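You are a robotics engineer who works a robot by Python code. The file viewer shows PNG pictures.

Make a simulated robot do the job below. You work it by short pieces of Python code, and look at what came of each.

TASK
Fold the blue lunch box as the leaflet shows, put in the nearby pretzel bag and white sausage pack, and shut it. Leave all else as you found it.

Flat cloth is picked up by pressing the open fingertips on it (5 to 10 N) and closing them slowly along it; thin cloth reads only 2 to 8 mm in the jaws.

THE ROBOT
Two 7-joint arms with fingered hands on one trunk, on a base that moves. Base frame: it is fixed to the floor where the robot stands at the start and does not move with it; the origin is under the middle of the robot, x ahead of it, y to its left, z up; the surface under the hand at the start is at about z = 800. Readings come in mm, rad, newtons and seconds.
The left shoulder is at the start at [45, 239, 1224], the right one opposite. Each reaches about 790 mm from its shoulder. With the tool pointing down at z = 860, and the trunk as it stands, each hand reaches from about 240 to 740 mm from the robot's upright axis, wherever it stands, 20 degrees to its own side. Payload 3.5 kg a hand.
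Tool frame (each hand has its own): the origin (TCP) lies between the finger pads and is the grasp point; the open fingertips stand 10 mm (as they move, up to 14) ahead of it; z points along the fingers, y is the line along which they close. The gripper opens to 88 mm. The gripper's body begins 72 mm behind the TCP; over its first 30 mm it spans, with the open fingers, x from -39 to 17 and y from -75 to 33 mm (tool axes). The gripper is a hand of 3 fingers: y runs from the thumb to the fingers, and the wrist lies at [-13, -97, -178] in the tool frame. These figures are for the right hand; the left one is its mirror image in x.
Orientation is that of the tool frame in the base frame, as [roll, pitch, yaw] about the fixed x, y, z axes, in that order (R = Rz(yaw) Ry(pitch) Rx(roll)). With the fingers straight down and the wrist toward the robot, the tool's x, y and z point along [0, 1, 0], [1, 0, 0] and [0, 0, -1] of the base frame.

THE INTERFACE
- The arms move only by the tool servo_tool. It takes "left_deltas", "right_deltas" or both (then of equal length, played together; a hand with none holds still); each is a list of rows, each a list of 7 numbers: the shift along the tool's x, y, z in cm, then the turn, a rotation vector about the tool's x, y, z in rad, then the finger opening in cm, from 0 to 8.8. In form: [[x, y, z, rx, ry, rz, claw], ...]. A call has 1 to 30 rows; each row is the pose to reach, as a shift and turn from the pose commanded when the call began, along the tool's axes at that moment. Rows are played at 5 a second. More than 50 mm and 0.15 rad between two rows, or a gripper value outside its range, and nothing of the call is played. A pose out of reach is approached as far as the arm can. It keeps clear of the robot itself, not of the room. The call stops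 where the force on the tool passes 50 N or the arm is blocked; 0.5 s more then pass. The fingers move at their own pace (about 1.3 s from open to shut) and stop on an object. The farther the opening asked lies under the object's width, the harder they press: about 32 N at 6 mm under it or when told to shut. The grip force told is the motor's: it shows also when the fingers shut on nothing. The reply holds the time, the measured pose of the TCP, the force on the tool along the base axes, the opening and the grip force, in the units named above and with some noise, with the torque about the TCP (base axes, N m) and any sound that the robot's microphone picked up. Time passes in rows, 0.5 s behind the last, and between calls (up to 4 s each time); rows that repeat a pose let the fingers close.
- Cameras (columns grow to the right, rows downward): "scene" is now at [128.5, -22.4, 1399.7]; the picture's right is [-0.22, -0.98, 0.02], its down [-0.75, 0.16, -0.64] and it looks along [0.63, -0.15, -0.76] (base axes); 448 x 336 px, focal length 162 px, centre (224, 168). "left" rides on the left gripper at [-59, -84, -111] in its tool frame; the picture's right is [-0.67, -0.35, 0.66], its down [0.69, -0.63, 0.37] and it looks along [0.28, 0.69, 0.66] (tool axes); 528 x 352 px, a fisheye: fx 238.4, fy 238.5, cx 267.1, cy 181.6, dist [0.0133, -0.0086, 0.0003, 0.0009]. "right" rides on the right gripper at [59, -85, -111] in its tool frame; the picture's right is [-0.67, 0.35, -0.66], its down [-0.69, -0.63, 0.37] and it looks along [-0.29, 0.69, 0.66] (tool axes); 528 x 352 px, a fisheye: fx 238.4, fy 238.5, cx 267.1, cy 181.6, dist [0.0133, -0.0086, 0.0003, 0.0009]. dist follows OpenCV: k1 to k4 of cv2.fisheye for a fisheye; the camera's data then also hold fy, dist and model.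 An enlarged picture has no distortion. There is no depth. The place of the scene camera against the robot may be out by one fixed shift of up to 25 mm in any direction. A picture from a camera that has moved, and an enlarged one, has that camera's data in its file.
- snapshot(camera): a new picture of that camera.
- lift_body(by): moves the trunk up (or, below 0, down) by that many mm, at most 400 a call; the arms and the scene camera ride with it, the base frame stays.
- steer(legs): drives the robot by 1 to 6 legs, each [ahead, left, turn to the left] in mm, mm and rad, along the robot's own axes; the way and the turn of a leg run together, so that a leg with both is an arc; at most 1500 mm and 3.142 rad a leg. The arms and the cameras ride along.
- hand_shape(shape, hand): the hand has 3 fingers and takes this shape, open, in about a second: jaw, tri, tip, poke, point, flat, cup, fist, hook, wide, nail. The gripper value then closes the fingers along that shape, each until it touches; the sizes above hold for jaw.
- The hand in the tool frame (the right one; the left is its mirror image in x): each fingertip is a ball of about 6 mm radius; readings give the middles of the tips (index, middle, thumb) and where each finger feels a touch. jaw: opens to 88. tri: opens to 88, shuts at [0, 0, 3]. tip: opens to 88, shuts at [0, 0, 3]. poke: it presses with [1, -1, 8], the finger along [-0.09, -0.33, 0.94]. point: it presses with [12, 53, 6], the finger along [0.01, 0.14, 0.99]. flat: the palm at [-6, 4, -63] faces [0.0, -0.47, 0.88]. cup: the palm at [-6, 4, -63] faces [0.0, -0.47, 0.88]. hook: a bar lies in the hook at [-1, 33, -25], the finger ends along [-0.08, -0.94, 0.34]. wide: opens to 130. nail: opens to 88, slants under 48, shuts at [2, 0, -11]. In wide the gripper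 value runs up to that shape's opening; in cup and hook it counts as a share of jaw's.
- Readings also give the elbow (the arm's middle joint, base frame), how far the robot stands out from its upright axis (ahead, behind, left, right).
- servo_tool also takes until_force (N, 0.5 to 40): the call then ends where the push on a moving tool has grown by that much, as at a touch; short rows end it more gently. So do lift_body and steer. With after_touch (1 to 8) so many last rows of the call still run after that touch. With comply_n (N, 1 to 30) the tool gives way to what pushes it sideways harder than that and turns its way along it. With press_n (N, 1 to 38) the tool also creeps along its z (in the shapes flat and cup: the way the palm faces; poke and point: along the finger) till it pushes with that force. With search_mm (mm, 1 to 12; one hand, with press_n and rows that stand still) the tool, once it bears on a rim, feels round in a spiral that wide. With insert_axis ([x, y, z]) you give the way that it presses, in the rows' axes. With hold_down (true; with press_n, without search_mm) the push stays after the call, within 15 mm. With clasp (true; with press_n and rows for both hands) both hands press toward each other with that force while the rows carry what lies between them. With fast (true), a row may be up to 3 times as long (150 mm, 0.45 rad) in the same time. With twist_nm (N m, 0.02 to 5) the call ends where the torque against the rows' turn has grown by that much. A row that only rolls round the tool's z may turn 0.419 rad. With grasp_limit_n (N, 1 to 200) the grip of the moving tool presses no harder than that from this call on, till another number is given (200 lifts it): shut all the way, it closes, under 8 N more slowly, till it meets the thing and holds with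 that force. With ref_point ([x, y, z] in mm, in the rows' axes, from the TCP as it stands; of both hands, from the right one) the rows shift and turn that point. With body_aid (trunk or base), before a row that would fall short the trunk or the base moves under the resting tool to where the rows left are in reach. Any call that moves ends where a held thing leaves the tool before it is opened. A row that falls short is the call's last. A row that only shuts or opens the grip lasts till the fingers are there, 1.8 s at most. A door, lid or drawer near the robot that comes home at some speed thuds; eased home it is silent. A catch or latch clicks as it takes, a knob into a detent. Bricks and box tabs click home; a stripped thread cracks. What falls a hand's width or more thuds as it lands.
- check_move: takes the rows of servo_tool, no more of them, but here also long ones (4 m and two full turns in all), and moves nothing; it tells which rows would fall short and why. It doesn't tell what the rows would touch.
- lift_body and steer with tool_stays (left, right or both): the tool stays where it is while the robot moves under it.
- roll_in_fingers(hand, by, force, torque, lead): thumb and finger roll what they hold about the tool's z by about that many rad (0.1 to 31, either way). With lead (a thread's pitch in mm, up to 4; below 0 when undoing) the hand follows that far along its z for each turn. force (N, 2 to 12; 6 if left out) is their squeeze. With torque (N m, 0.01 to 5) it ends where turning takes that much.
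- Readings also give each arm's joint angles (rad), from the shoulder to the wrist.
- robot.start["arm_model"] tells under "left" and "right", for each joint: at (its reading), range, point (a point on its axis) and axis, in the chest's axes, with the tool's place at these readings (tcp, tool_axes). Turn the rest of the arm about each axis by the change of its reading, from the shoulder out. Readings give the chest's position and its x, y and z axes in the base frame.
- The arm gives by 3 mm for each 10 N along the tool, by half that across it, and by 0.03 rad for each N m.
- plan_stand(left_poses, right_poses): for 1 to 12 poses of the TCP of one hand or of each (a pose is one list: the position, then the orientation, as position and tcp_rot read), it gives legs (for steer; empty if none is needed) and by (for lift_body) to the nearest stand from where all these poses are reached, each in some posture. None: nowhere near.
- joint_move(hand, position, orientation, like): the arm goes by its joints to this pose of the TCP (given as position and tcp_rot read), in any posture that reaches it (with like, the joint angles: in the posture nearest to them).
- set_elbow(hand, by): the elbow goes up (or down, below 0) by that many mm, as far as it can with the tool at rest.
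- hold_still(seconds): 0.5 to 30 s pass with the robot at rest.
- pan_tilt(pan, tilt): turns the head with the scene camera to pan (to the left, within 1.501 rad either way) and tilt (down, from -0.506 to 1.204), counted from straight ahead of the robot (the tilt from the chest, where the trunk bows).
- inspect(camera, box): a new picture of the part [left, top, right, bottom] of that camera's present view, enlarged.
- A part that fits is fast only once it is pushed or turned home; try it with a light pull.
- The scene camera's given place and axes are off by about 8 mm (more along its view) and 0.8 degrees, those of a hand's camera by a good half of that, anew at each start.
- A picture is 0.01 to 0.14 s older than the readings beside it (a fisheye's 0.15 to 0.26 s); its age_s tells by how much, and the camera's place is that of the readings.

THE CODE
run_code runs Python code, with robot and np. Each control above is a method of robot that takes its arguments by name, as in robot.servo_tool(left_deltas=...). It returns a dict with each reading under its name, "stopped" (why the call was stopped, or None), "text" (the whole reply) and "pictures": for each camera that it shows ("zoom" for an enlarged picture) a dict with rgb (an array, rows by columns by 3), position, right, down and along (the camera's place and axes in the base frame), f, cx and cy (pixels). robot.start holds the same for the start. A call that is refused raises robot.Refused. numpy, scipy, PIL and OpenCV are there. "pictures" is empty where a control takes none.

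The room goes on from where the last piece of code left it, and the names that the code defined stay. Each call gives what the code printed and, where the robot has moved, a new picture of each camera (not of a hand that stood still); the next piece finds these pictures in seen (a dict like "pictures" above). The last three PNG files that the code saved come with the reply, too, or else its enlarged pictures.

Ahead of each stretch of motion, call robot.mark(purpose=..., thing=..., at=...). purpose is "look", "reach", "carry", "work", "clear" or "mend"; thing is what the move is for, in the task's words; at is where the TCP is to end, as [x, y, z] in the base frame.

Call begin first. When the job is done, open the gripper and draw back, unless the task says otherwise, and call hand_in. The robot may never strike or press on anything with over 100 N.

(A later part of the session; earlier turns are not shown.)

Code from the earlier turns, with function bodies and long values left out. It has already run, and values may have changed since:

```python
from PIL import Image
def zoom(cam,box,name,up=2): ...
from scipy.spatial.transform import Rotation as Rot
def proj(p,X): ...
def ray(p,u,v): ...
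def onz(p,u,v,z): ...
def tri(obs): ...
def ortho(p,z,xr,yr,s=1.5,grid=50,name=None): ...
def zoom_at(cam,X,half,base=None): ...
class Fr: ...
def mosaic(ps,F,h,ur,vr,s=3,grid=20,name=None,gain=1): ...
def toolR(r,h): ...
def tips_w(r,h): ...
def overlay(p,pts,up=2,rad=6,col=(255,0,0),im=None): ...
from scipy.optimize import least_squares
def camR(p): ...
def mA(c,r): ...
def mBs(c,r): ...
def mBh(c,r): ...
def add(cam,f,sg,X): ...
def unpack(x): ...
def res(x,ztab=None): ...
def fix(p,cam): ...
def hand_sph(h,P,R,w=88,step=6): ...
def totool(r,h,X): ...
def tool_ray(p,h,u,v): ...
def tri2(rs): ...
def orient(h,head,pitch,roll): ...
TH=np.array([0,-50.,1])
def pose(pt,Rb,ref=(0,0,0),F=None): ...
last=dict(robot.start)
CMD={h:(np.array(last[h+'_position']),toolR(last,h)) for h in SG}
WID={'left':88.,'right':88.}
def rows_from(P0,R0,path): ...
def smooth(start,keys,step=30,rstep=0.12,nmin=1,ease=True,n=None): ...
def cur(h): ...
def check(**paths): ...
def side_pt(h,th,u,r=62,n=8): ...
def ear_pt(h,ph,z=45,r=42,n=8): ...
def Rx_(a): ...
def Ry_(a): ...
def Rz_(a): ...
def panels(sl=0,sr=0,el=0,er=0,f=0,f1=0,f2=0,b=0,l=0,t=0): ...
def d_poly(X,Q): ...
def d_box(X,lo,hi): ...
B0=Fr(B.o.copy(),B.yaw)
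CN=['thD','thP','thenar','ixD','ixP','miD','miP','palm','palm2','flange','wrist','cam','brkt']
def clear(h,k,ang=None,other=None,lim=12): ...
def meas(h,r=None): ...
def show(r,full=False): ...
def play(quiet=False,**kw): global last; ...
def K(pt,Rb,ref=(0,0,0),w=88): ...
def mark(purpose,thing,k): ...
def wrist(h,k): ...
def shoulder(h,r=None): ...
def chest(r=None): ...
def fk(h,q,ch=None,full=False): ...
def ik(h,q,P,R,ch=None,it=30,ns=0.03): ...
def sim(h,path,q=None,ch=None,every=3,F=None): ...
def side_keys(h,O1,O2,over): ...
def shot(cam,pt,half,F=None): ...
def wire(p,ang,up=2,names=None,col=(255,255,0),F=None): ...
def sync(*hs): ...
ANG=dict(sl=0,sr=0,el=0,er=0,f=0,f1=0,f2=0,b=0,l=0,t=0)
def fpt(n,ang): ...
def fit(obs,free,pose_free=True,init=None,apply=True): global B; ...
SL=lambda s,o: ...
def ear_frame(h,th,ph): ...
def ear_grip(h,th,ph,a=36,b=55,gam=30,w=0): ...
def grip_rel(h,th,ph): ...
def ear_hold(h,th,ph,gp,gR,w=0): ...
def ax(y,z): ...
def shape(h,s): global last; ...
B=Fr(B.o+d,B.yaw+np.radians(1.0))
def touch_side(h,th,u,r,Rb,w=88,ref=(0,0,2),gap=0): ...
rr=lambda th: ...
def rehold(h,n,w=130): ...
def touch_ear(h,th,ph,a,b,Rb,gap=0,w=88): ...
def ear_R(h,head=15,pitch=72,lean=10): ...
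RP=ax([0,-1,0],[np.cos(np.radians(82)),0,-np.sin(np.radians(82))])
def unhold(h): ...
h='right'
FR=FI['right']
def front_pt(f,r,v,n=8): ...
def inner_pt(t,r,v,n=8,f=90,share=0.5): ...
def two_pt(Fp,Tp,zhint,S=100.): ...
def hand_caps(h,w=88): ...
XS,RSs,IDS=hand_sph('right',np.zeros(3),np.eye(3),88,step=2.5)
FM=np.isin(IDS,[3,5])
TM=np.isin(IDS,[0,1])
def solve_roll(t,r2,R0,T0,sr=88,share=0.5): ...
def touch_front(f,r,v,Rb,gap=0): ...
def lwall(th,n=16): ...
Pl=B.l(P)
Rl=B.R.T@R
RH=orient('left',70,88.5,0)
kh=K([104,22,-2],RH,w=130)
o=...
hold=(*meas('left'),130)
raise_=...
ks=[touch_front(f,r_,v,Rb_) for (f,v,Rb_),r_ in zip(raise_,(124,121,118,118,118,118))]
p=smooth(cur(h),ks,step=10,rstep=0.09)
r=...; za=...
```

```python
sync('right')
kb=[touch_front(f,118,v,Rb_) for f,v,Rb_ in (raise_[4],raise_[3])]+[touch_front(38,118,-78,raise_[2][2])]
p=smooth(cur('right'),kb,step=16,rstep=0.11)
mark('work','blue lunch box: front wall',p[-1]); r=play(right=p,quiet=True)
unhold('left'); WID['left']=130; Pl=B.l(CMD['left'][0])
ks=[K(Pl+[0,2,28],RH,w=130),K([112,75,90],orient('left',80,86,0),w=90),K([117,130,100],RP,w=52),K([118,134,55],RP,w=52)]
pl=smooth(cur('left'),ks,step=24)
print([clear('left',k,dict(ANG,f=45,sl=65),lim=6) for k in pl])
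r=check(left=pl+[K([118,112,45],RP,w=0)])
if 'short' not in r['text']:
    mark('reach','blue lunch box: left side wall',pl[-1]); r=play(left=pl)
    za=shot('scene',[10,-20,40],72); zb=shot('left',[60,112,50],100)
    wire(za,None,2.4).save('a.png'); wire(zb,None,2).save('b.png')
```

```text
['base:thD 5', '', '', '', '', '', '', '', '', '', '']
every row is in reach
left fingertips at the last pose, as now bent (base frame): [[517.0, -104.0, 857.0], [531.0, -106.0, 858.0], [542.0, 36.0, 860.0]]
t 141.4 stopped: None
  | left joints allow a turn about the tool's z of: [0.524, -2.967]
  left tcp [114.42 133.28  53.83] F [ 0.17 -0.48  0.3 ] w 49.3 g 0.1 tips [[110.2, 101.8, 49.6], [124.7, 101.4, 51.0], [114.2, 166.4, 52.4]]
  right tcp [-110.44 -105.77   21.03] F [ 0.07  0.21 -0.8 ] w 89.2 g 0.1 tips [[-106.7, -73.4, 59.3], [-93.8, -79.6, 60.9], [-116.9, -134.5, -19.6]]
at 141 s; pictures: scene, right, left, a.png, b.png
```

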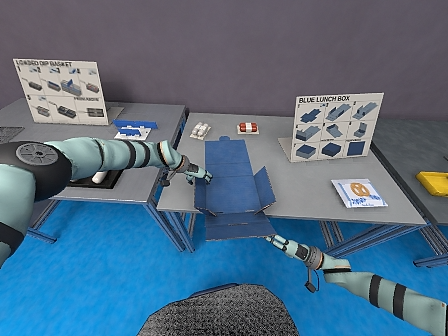

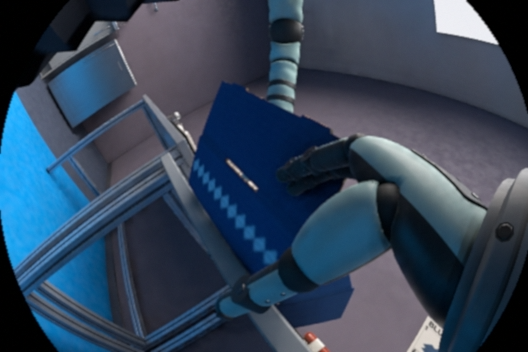

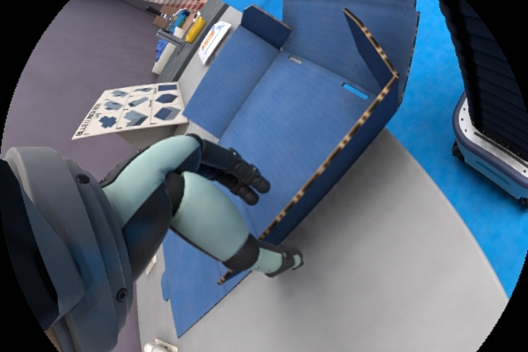

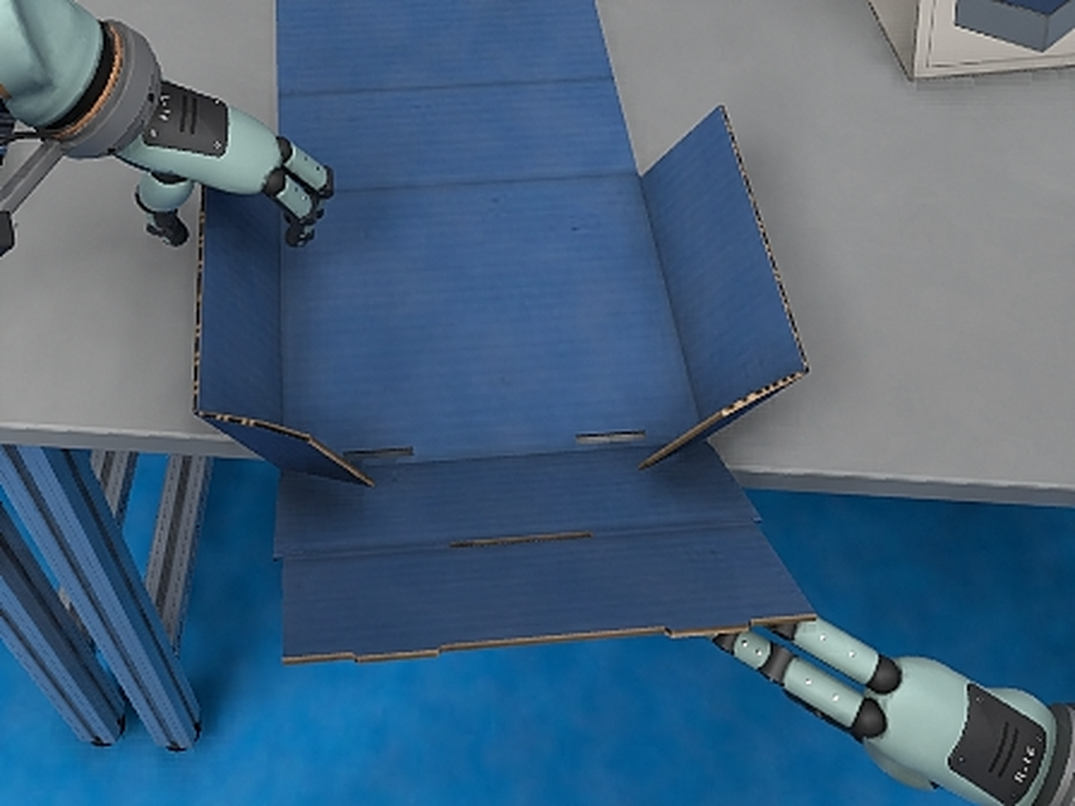

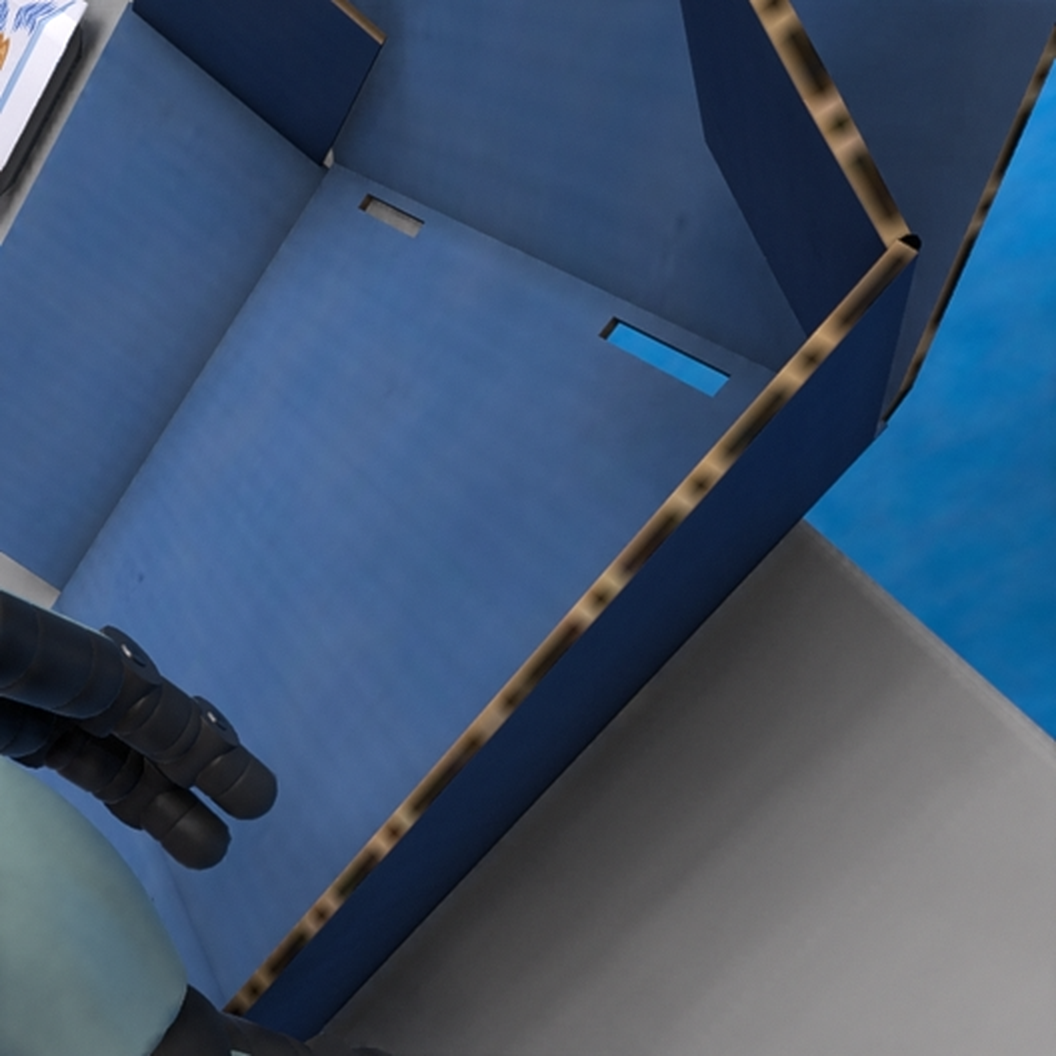

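```python
za=shot('scene',[40,0,30],190); zb=shot('left',[30,40,30],170); zc=shot('right',[0,-40,40],150)
A=dict(ANG); A['f']=40
wire(za,A,2).save('a.png'); wire(zb,A,2).save('b.png'); wire(zc,A,2).save('c.png')
print(last['text'])
print(raise_)
```

```text
time_s: 141.4
left_position: [534.5, -14.4, 856.5]
left_tcp_rot: [-3.132, -0.133, -0.138]
left_ft_force: [0.1, -0.5, 0.3]
left_wrist_torque: [0.01, -0.01, 0.03]
left_width: 49.3
left_grasp_force: 0.1
left_shape: wide
left_fingertips: [[-4.9, 31.5, 3.3], [9.7, 32.0, 3.8], [-0.2, -33.1, 1.7]]
left_joint angles: [1.59, 0.344, -2.101, 0.979, -0.333, 0.658, 1.295]
left_elbow: [351.3, 225.8, 1203.9]
right_position: [277.9, -219.0, 823.7]
right_tcp_rot: [2.152, 0.252, 2.404]
right_ft_force: [0.1, 0.2, -0.8]
right_wrist_torque: [0.02, -0.01, 0.02]
right_width: 89.2
right_grasp_force: 0.1
right_shape: wide
right_fingertips: [[5.0, 50.0, 1.8], [-9.1, 49.5, 4.6], [-0.3, -50.2, 0.2]]
right_joint angles: [-0.278, 0.963, -0.66, 1.761, -0.028, 0.904, -0.213]
right_elbow: [-32.9, -476.2, 1041.2]
left joints allow a turn about the tool's z of: [0.524, -2.967]
trunk travel left (down, up): [-298.0, 157.0]
robot x, y, heading: [-0.7, 4.5, 0.003]
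stands out: [586.0, 230.0, 304.0, 554.0]
chest position: [-7.8, -1.5, 1222.5]
chest axes: [[0.9976, 0.0001, -0.0686], [0.0, 1.0, 0.0013], [0.0686, -0.0012, 0.9976]]
head pan, tilt: [-0.218, 0.801]
[(8, -66, array([[-0.79,  0.32,  0.52],
       [ 0.61,  0.49,  0.62],
       [-0.06,  0.81, -0.59]])), (22, -74, array([[-0.81,  0.23,  0.54],
       [ 0.57,  0.53,  0.63],
       [-0.14,  0.82, -0.56]])), (36, -78, array([[-0.81,  0.13,  0.58],
       [ 0.54,  0.57,  0.62],
       [-0.25,  0.81, -0.53]])), (50, -80, array([[-0.79,  0.01,  0.61],
       [ 0.48,  0.63,  0.61],
       [-0.38,  0.78, -0.5 ]])), (64, -82, array([[-0.75, -0.12,  0.65],
       [ 0.42,  0.67,  0.61],
       [-0.51,  0.73, -0.45]])), (77, -83, array([[-0.69, -0.22,  0.69],
       [ 0.37,  0.71,  0.6 ],
       [-0.62,  0.67, -0.41]]))]
at 141 s; pictures: a.png, b.png, c.png
```

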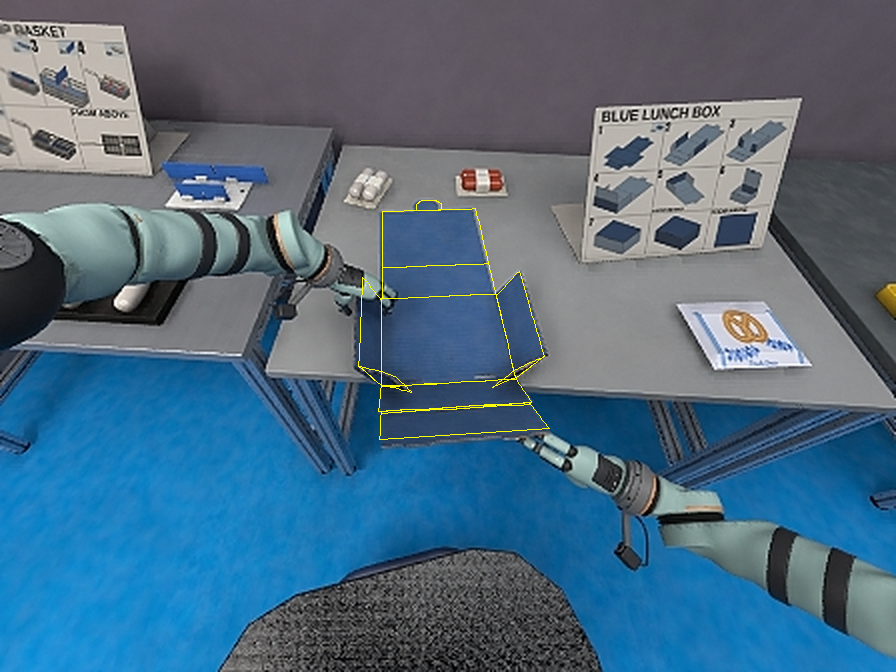

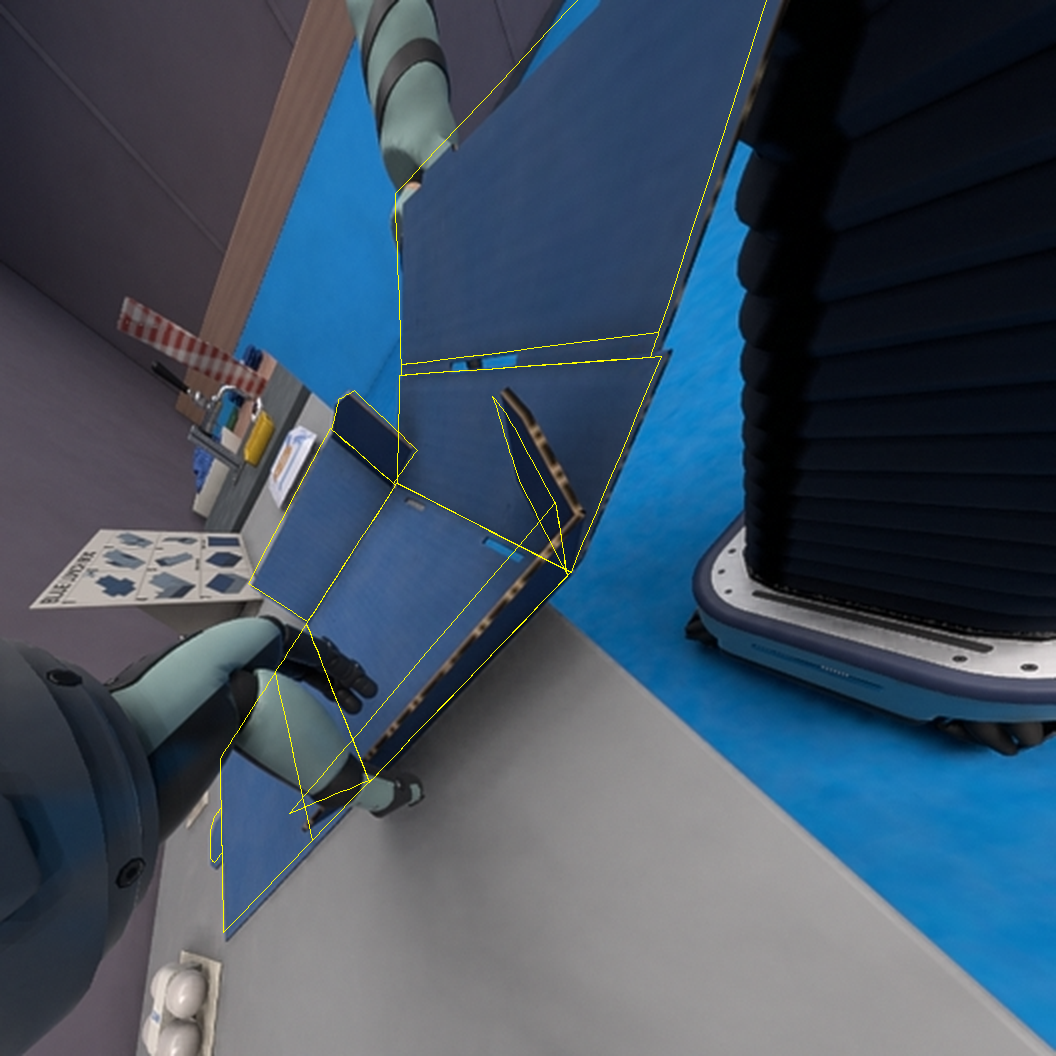

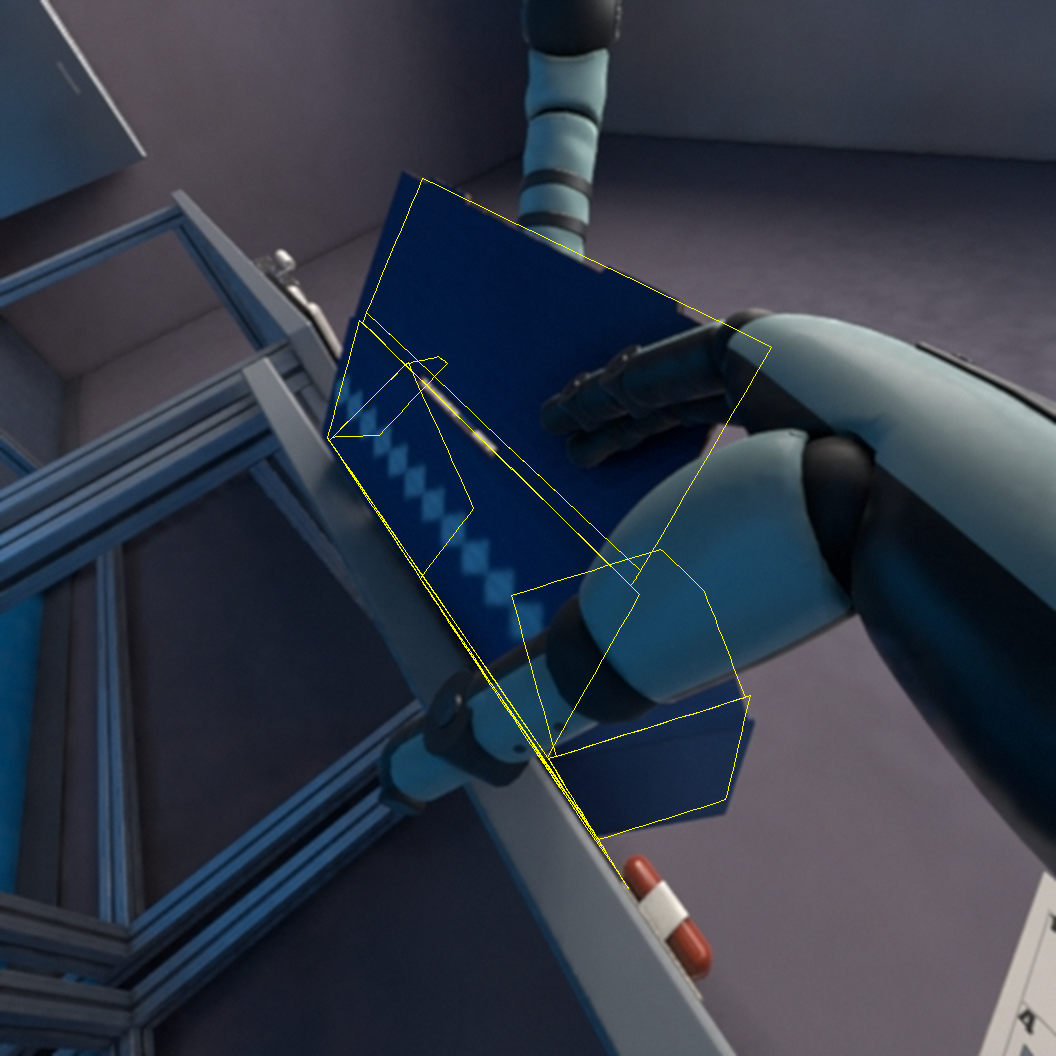

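```python
print(vars(B), vars(B0), CN)
za=shot('scene',[40,0,30],110)
Image.fromarray(za['rgb']).resize((za['rgb'].shape[1]*2,za['rgb'].shape[0]*2),Image.BICUBIC).save('a.png')
Image.fromarray(zb['rgb']).resize((zb['rgb'].shape[1]*2,zb['rgb'].shape[0]*2),Image.BICUBIC).save('b.png')
Image.fromarray(zc['rgb']).resize((zc['rgb'].shape[1]*2,zc['rgb'].shape[0]*2),Image.BICUBIC).save('c.png')
```

```text
{'o': array([ 402.27, -130.03,  802.67]), 'yaw': np.float64(-0.14284208563177647), 'R': array([[ 0.99,  0.14,  0.  ],
       [-0.14,  0.99, -0.  ],
       [-0.  ,  0.  ,  1.  ]])} {'o': array([452.43, -94.17, 802.67]), 'yaw': np.float64(-0.2738065811244473), 'R': array([[ 0.96,  0.27,  0.  ],
       [-0.27,  0.96, -0.  ],
       [-0.  ,  0.  ,  1.  ]])} ['thD', 'thP', 'thenar', 'ixD', 'ixP', 'miD', 'miP', 'palm', 'palm2', 'flange', 'wrist', 'cam', 'brkt', 'mcp']
at 141 s; pictures: a.png, b.png, c.png
```

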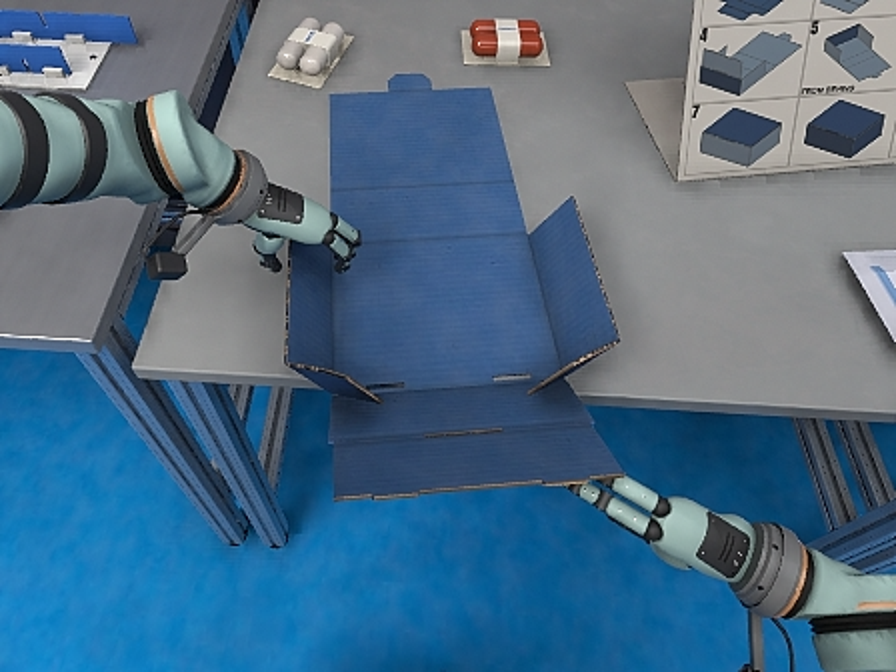

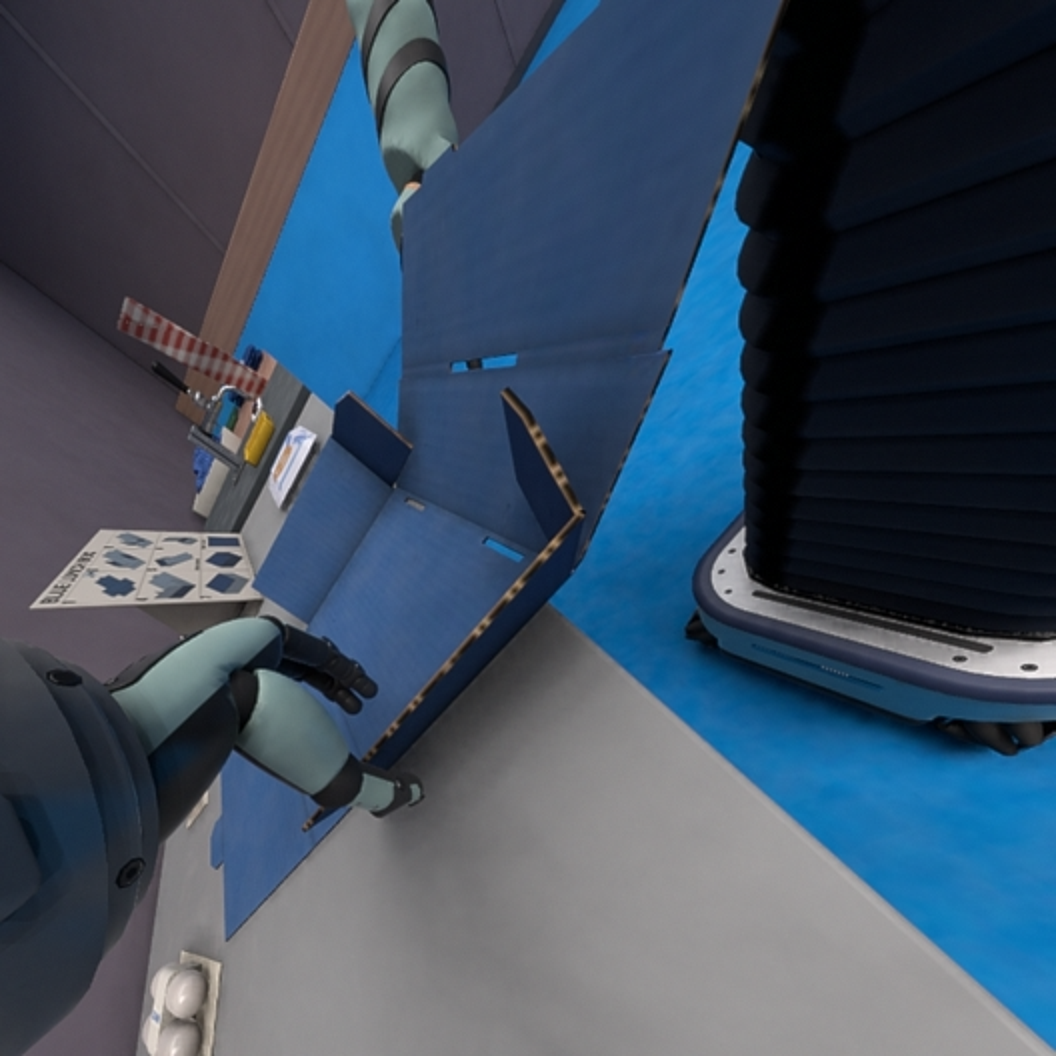

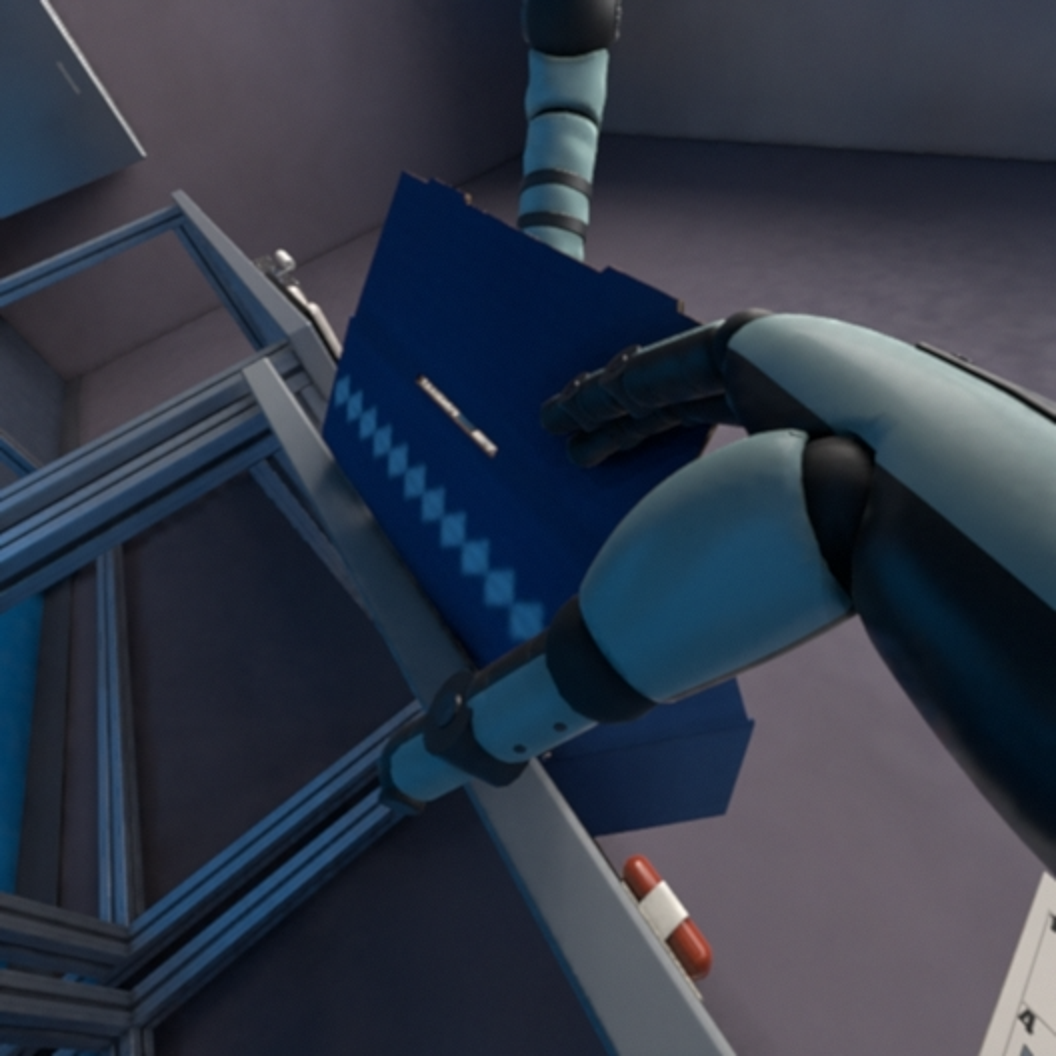

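```python
o=[(za,493,379,2,SL(-1,0)),(za,530,376,2,SL(-1,1)),(za,405,385,2,SL(1,0)),(za,573,197,2,('sideR',2)),(za,619,341,2,('sideR',3)),(za,286,363,2,('sideL',3)),(za,381,403,2,('earL',4)),(za,345,375,2,('earL',3)),(za,529,392,2,('earR',4)),(za,567,370,2,('earR',3)),(za,594,425,2,('front',1)),(za,328,445,2,('front',2)),(za,624,475,2,('inner',1)),(za,334,499,2,('inner',2)),(za,490,88,2,('lid',1)),(za,330,94,2,('lid',2)),
(zb,583,514,2,('sideL',3)),(zb,303,828,2,('sideL',2)),(zb,671,350,2,('front',2)),(zb,228,940,2,('lid',2)),(zb,332,433,2,('sideR',3)),(zb,253,586,2,('sideR',2)),
(zc,403,172,2,('inner',2)),(zc,351,316,2,('front',2)),(zc,727,813,2,('sideR',2)),(zc,753,720,2,('sideR',3))]
F,a=fit(o,['sl','sr','el','er','f','f1'],init={'f':40})
show(last)
wire(za,ANG,2).save('a.png'); wire(zb,ANG,2).save('b.png')
```

```text
res [1.5 1.1 1.9 0.9 1.4 1.8 1.4 2.1 3.  6.  1.2 0.2 1.4 1.6 1.2 0.4 1.6 1.3 1.  3.  1.8 3.2 3.1 0.5 1.7 2.1]
origin in B0 [-39.13 -47.34   0.  ] yaw 8.34 {'sl': np.float64(62.4), 'sr': np.float64(61.8), 'el': np.float64(67.6), 'er': np.float64(64.6), 'f': np.float64(37.1), 'f1': np.float64(6.3)}
t 141.4 stopped: None
  | left joints allow a turn about the tool's z of: [0.524, -2.967]
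  left tcp [116.77 130.79  53.83] F [ 0.16 -0.48  0.3 ] w 49.3 g 0.1 tips [[112.1, 99.4, 49.6], [126.6, 98.7, 51.0], [117.1, 163.9, 52.4]]
  right tcp [-111.55 -104.96   21.03] F [ 0.07  0.21 -0.8 ] w 89.2 g 0.1 tips [[-107.3, -72.6, 59.3], [-94.5, -79.0, 60.9], [-118.4, -133.6, -19.6]]
at 141 s; pictures: a.png, b.png
```

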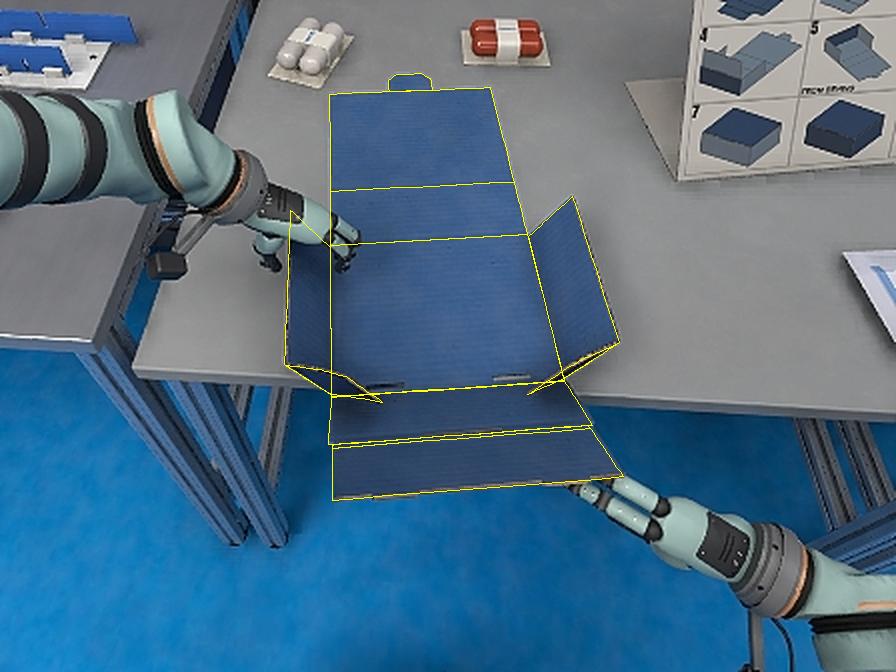

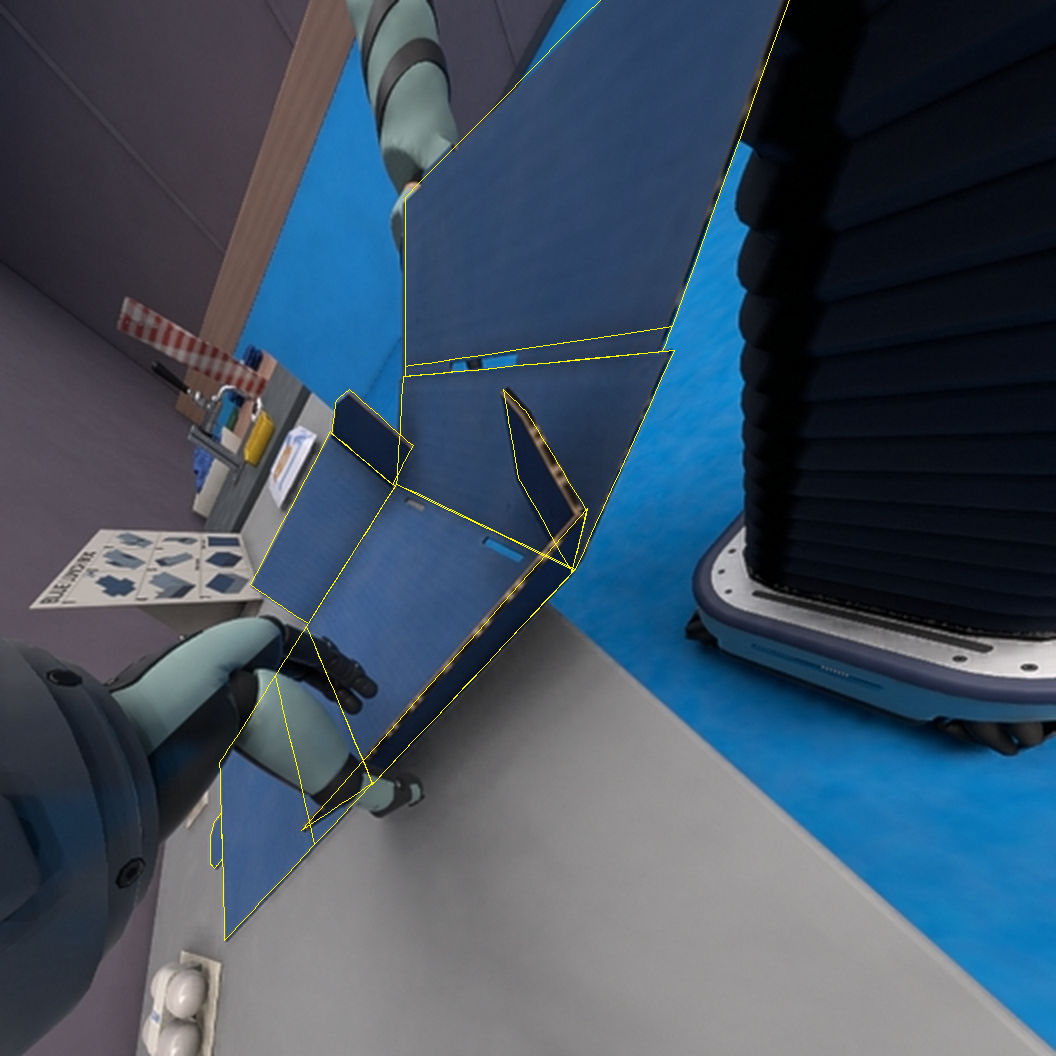

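```python
def lw(th,tilt,w,r=58,u=118,dh=0):
    t=np.radians(th); return K([u,112+r*np.cos(t),-0.8+r*np.sin(t)+dh],Rx_(-tilt)@RP,w=w)
print(RP.round(2), (Rx_(-24)@RP).round(2))
k1=lw(62.4,24,26); 
pl=smooth(cur('left'),[k1],step=12,rstep=0.11)+[lw(62.4,24,0)]*3
pl2=smooth(lw(62.4,24,0),[lw(th,24-(th-62.4),0,dh=-0.8*(th-62.4)/25) for th in (70,79,87.4)],step=10,rstep=0.08)
for k in pl: print(B.l(k[0]),k[2],clear('left',k,ANG,lim=9), np.linalg.norm(wrist('left',k)-shoulder('left')).round())
for k in pl2: print(B.l(k[0]),np.linalg.norm(wrist('left',k)-shoulder('left')).round())
check(left=pl+pl2)
def solve_g(f,t,r2,R0,T0,sr=88,share=0.5,gapT=0):
    A=dict(ANG,sr=sr,sl=88,f=f,er=max(f,65),el=max(f,65),f1=t*share,f2=t*(1-share)); Pn=panels(**A)
    Q=Pn['inner']; dr=Q[1]-Q[0]; dr[1]=0; dr/=np.linalg.norm(dr); nn=np.array([-np.sin(np.radians(f+t)),0,-np.cos(np.radians(f+t))])
    def fn(x):
        Rb=Rot.from_rotvec(x[3:]).as_matrix()@R0; T=x[:3]; X=(XS-TH)@Rb.T+T; Fp=T+Rb@(FR-TH)
        di=((X[FM]-Q[0])@nn-RSs[FM]-0.8).min()
        ds=d_poly(X[TM],Pn['sideR'])-RSs[TM]-0.8
        o=[di*3,(ds.min()-gapT)*3,((Fp-Q[0])@dr-r2)*0.5,(T[0]-T0[0])*0.25,(T[2]-T0[2])*0.3,*(x[3:]*8)]
        for n in ('inner','front','strip','sideR','earR'):
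            m=~FM if n=='inner' else (~TM if n=='sideR' else np.ones(len(X),bool))
            o.append(min(0,(d_poly(X[m],Pn[n])-RSs[m]-0.8).min()-(3 if n in('inner','earR') else 5))*1.5)
        return np.array(o)
    s=least_squares(fn,np.concatenate([np.array(T0)+[0,-6,0],np.zeros(3)]),x_scale=[1,1,1,.01,.01,.01])
    Rb=Rot.from_rotvec(s.x[3:]).as_matrix()@R0
    return K(s.x[:3],Rb,TH),Rb,s.x[:3],s.fun,A
print(IDS[FM].tolist(),IDS[TM].tolist())
ROLL={}
for f,t,r2,zh,T0,sr in [(82,4,42,(.7,.62,-.38),(12,-152,54),63),(90,4,52,(.72,.58,-.35),(18,-121,63),88),(90,25,54,(.68,.55,-.45),(20,-121,63),88),(90,50,54,(.6,.5,-.6),(22,-121,62),88),(90,75,54,(.48,.42,-.78),(24,-122,60),88),(90,100,54,(.35,.38,-.88),(26,-124,54),88),(90,120,52,(.22,.34,-.93),(26,-126,46),88)]:
    k0,Fp=two_pt(inner_pt(t,r2,0,f=f),T0,zh)
    k,Rb,T,fun,A=solve_g(f,t,r2,B.R.T@k0[1],np.array(T0,float),sr)
    ROLL[(f,t)]=k
    print(f,t,'thumb',T.round(),'fing',(T+Rb@(FR-TH)).round(),'z',Rb[:,2].round(2),'res',fun[:5].round(1),fun[8:].round(1),'|',clear('right',k,A,other=pl2[-1],lim=8))
```

```text
[[ 0.99  0.    0.14]
 [ 0.   -1.    0.  ]
 [ 0.14  0.   -0.99]] [[ 0.99  0.    0.14]
 [ 0.06 -0.91 -0.4 ]
 [ 0.13  0.41 -0.9 ]]
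[120.02 132.51  54.37] 48.285714285714285 sideL:thP 8 554.0
[119.41 134.44  53.23] 41.532467532467535  556.0
[118.8  136.37  52.09] 34.77922077922078  560.0
[118.28 138.    51.11] 29.03896103896104  564.0
[118.   138.87  50.6 ] 26.0  567.0
[118.   138.87  50.6 ] 0 sideL:ixD -2 567.0
[118.   138.87  50.6 ] 0 sideL:ixD -2 567.0
[118.   138.87  50.6 ] 0 sideL:ixD -2 567.0
[118.   136.73  51.6 ] 564.0
[118.   132.76  53.16] 559.0
[118.   128.67  54.4 ] 556.0
[118.   124.48  55.39] 554.0
[118.   120.24  55.95] 553.0
[118.   116.58  56.27] 553.0
[118.   114.63  56.34] 553.0
every row is in reach
left fingertips at the last pose, as now bent (base frame): [[524.0, -60.0, 854.0], [538.0, -62.0, 854.0], [537.0, 3.0, 857.0]]
[3, 3, 3, 3, 3, 3, 3, 3, 3, 3, 3, 3, 5, 5, 5, 5, 5, 5, 5, 5, 5, 5, 5, 5] [0, 0, 0, 0, 0, 0, 0, 1, 1, 1, 1, 1, 1, 1, 1, 1, 1, 1]
82 4 thumb [  11. -148.   54.] fing [-27. -87. 124.] z [ 0.64  0.72 -0.26] res [-0.   1.8 -0.  -0.2  0. ] [ 0.   0.   0.   0.  -3.6] | sideR:thP 1, earR:thP 1, inner:miD -0
90 4 thumb [  18. -121.   63.] fing [ -8. -58. 136.] z [ 0.71  0.65 -0.29] res [-0.   0.  -0.  -0.1  0. ] [ 0.  0.  0.  0. -0.] | sideR:thD 0, earR:thP 3, front:thP 6, inner:miD -0
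90 25 thumb [  20. -121.   63.] fing [ 14. -54. 137.] z [ 0.69  0.57 -0.45] res [-0.  -0.  -0.  -0.1  0.1] [0. 0. 0. 0. 0.] | sideR:thD -0, earR:thP 3, front:thP 6, inner:miD -0
90 50 thumb [  22. -123.   62.] fing [ 38. -46. 124.] z [ 0.6   0.44 -0.67] res [-0.   0.   0.  -0.1  0. ] [0. 0. 0. 0. 0.] | sideR:thP -0, earR:thP 6, inner:miD -0
90 75 thumb [  24. -126.   60.] fing [ 54. -40. 103.] z [ 0.44  0.29 -0.85] res [-0.   0.   0.  -0.1 -0. ] [0. 0. 0. 0. 0.] | sideR:thP 0, inner:miD -0
90 100 thumb [  26. -129.   54.] fing [ 59. -38.  81.] z [ 0.28  0.19 -0.94] res [-0.  -0.   0.  -0.1  0. ] [0. 0. 0. 0. 0.] | sideR:thP -0, inner:ixD -0
90 120 thumb [  26. -133.   51.] fing [ 55. -38.  63.] z [ 0.12  0.11 -0.99] res [ 0.   0.1 -0.1 -0.   1.5] [ 0.   0.   0.  -0.4  0. ] | sideR:thP 0, inner:ixD 0
at 141 s; pictures: scene
```

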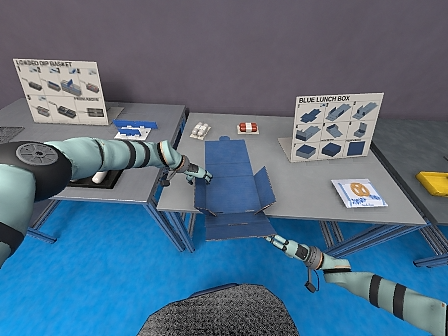

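```python
mark('reach','blue lunch box: left side wall',pl[-1]); r=play(left=pl)
mark('work','blue lunch box: stand the left side wall up',pl2[-1]); r=play(left=pl2)
k=pl2[-1]
r=play(left=[k]*3,press_n=18,hold_down=True)
ANG['sl']=87
za=shot('scene',[40,0,30],110); zb=shot('left',[30,40,30],170)
wire(za,ANG,2).save('a.png'); wire(zb,ANG,2).save('b.png')
```

```text
t 144.4 stopped: None
  | left_touch: [[-5.2, 0.4, 3.1], [12.4, 0.8, 2.3], [0.2, -2.1, 2.0]]
  | left joints allow a turn about the tool's z of: [0.349, -3.316]
  left tcp [115.93 141.16  50.93] F [ 1.44 -1.02 -0.4 ] w 0.0 g 32.6 tips [[111.8, 136.1, 48.8], [128.0, 137.3, 51.7], [115.9, 145.4, 47.4]]
  right tcp [-111.55 -104.96   21.03] F [-0.5  -0.06 -0.4 ] w 89.2 g 0.1 tips [[-107.3, -72.6, 59.3], [-94.5, -79.0, 60.9], [-118.4, -133.6, -19.6]]
t 146.3 stopped: None
  | left_touch: [[-4.7, 0.4, 2.5], [10.3, 0.9, 1.6], [0.2, -2.6, 1.6]]
  | right_touch: [-, [-13.9, 59.4, -10.4], -]
  | left joints allow a turn about the tool's z of: [0.349, -2.793]
  left tcp [116.65 116.05  57.33] F [0.56 0.37 4.2 ] w 0.0 g 31.9 tips [[112.4, 112.3, 53.3], [127.7, 112.4, 56.4], [116.6, 121.4, 55.9]]
  right tcp [-111.65 -104.97   20.93] F [ 0.04  0.51 -0.5 ] w 89.2 g 0.1 tips [[-107.4, -72.6, 59.2], [-94.6, -79.0, 60.8], [-118.5, -133.6, -19.7]]
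t 147.2 stopped: None
  | left_touch: [[-5.6, 0.4, 3.4], [9.6, 1.0, 2.2], [0.0, -1.4, 1.6]]
  | left joints allow a turn about the tool's z of: [0.349, -2.793]
  left tcp [117.4  115.74  55.83] F [-3.57  0.35 15.3 ] w 0.0 g 32.0 tips [[113.2, 112.0, 51.8], [128.4, 112.1, 54.9], [117.4, 121.1, 54.4]]
  right tcp [-112.71 -103.8    21.03] F [-0.99 -0.13 -0.1 ] w 89.2 g 0.1 tips [[-108.5, -71.4, 59.3], [-95.7, -77.9, 60.9], [-119.5, -132.4, -19.6]]
at 147 s; pictures: scene, left, a.png, b.png
```

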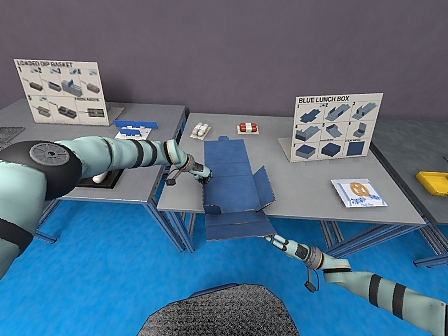

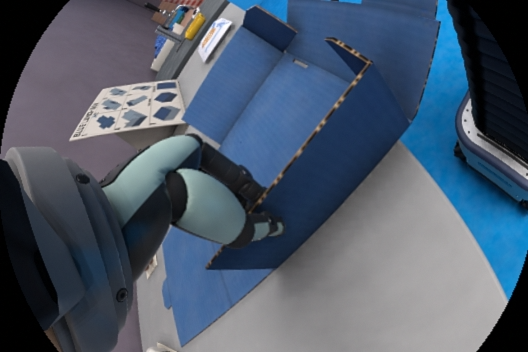

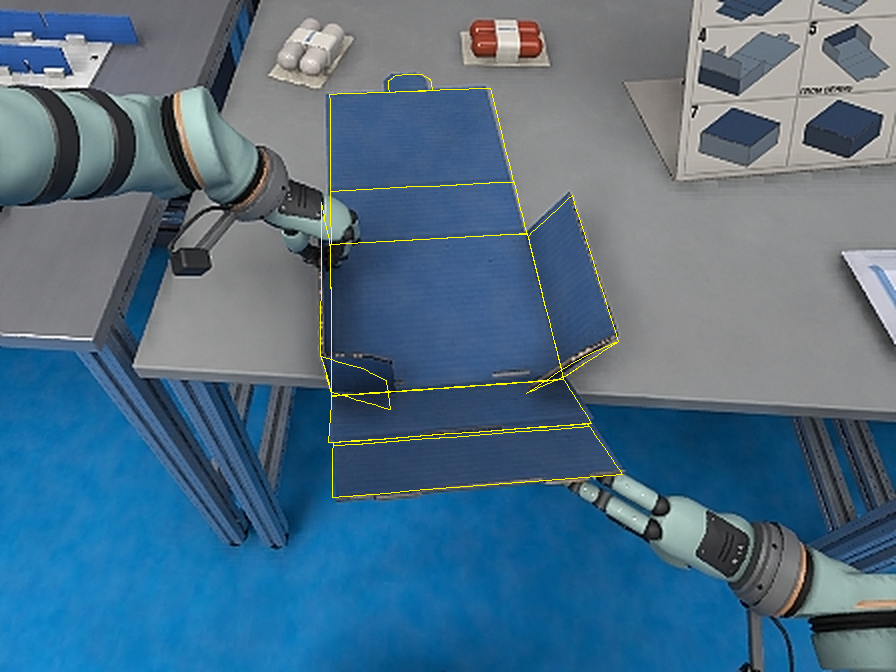

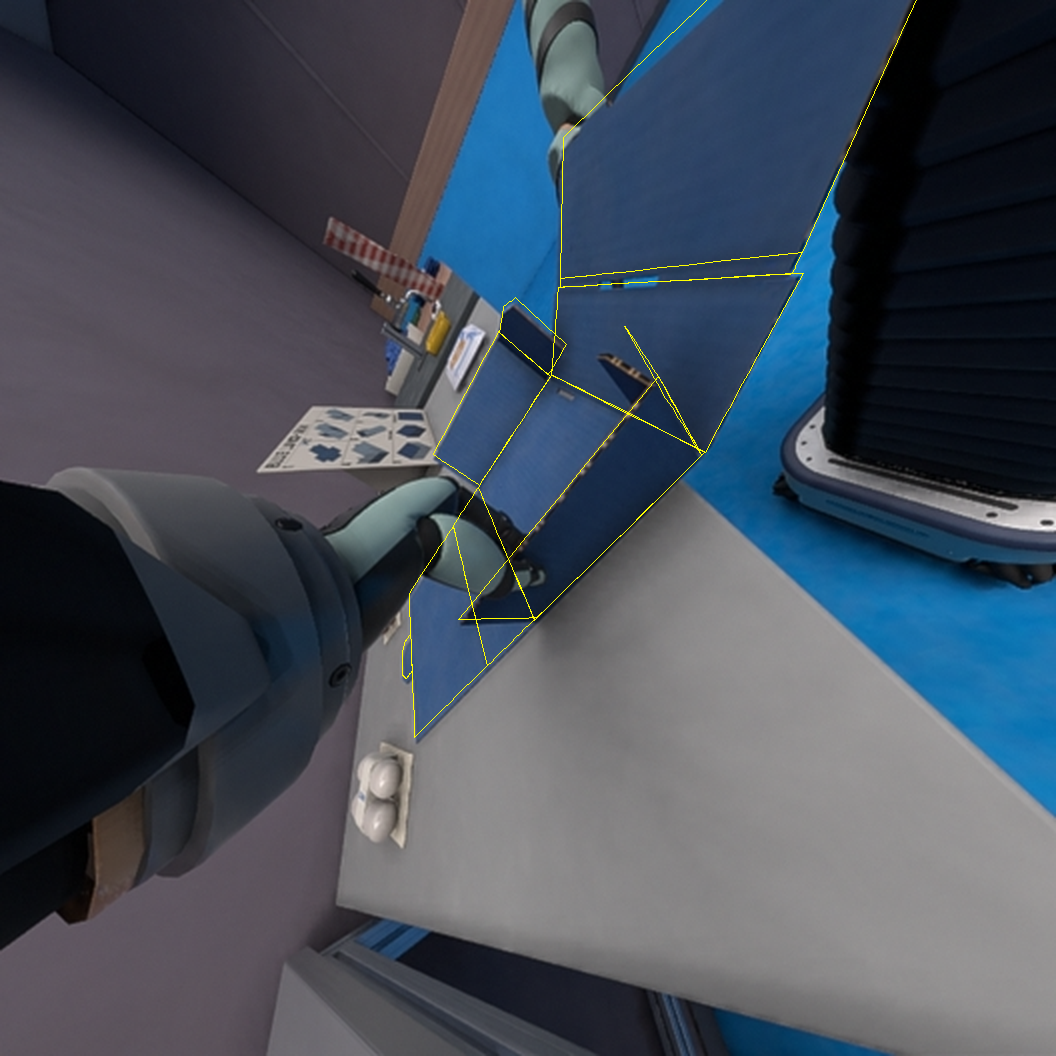

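```python
from scipy.optimize import brentq
def est_f(k,t=6):
    X=B.l(XS[FM]@k[1].T+k[0])
    def g(f):
        Q=panels(f=f,f1=t)['inner']; nn=np.array([-np.sin(np.radians(f+t)),0,-np.cos(np.radians(f+t))])
        return ((X-Q[0])@nn-RSs[FM]-0.8).min()
    return brentq(g,0,120)
kA=ROLL[(82,4)]; kA=(kA[0]+B.R@np.array([0,-4,0.]),kA[1],88)
keys=[touch_front(52,120,-81,raise_[3][2]),touch_front(67,122,-86,raise_[4][2]),kA,ROLL[(90,4)]]
pr=smooth(cur('right'),keys,step=12,rstep=0.08)
for k in pr:
    f=est_f(k); T=B.l(k[0]+k[1]@TH); Fp=B.l(k[0]+k[1]@FR)
    print(round(f),'thumb',T.round(),'fing',Fp.round(),clear('right',k,dict(ANG,f=f,er=max(65,f)),lim=10))
check(right=pr); 
```

```text
38 thumb [-113. -136.  -13.] fing [-99. -78.  67.] inner:miD 0
43 thumb [-104. -139.   -5.] fing [-94. -79.  74.] inner:miD 0
47 thumb [ -95. -142.    3.] fing [-88. -80.  82.] inner:miD 0
51 thumb [ -85. -145.   11.] fing [-82. -82.  88.] inner:miD 0
56 thumb [ -75. -148.   18.] fing [-76. -83.  95.] inner:miD 0
60 thumb [ -64. -151.   26.] fing [-69. -85. 100.] inner:miD 0
64 thumb [ -53. -153.   32.] fing [-62. -86. 105.] inner:miD 0
68 thumb [ -41. -154.   37.] fing [-55. -87. 110.] inner:miD 0
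72 thumb [ -26. -154.   42.] fing [-47. -89. 114.] inner:miD 0
76 thumb [ -12. -154.   46.] fing [-39. -90. 118.] inner:miD 0
79 thumb [   1. -154.   50.] fing [-31. -91. 121.] sideR:thD 6, earR:thD 6, inner:miD 0
81 thumb [  11. -152.   54.] fing [-26. -91. 124.] sideR:thP 2, earR:thP 2, inner:miD 0
85 thumb [  15. -148.   57.] fing [-19. -86. 128.] sideR:thP -4, earR:thP -3, inner:miD 0
87 thumb [  17. -138.   60.] fing [-13. -76. 132.] sideR:thP -3, earR:thP -6, inner:miD 0
88 thumb [  18. -127.   62.] fing [ -9. -64. 135.] sideR:thP 8, earR:thP -7, inner:miD 0
89 thumb [  18. -121.   63.] fing [ -8. -58. 136.] earR:thP -7, front:thP 7, inner:miD 0
every row is in reach
right fingertips at the last pose, as now bent (base frame): [[382.0, -183.0, 933.0], [392.0, -189.0, 941.0], [404.0, -252.0, 864.0]]
at 147 s; pictures: scene
```

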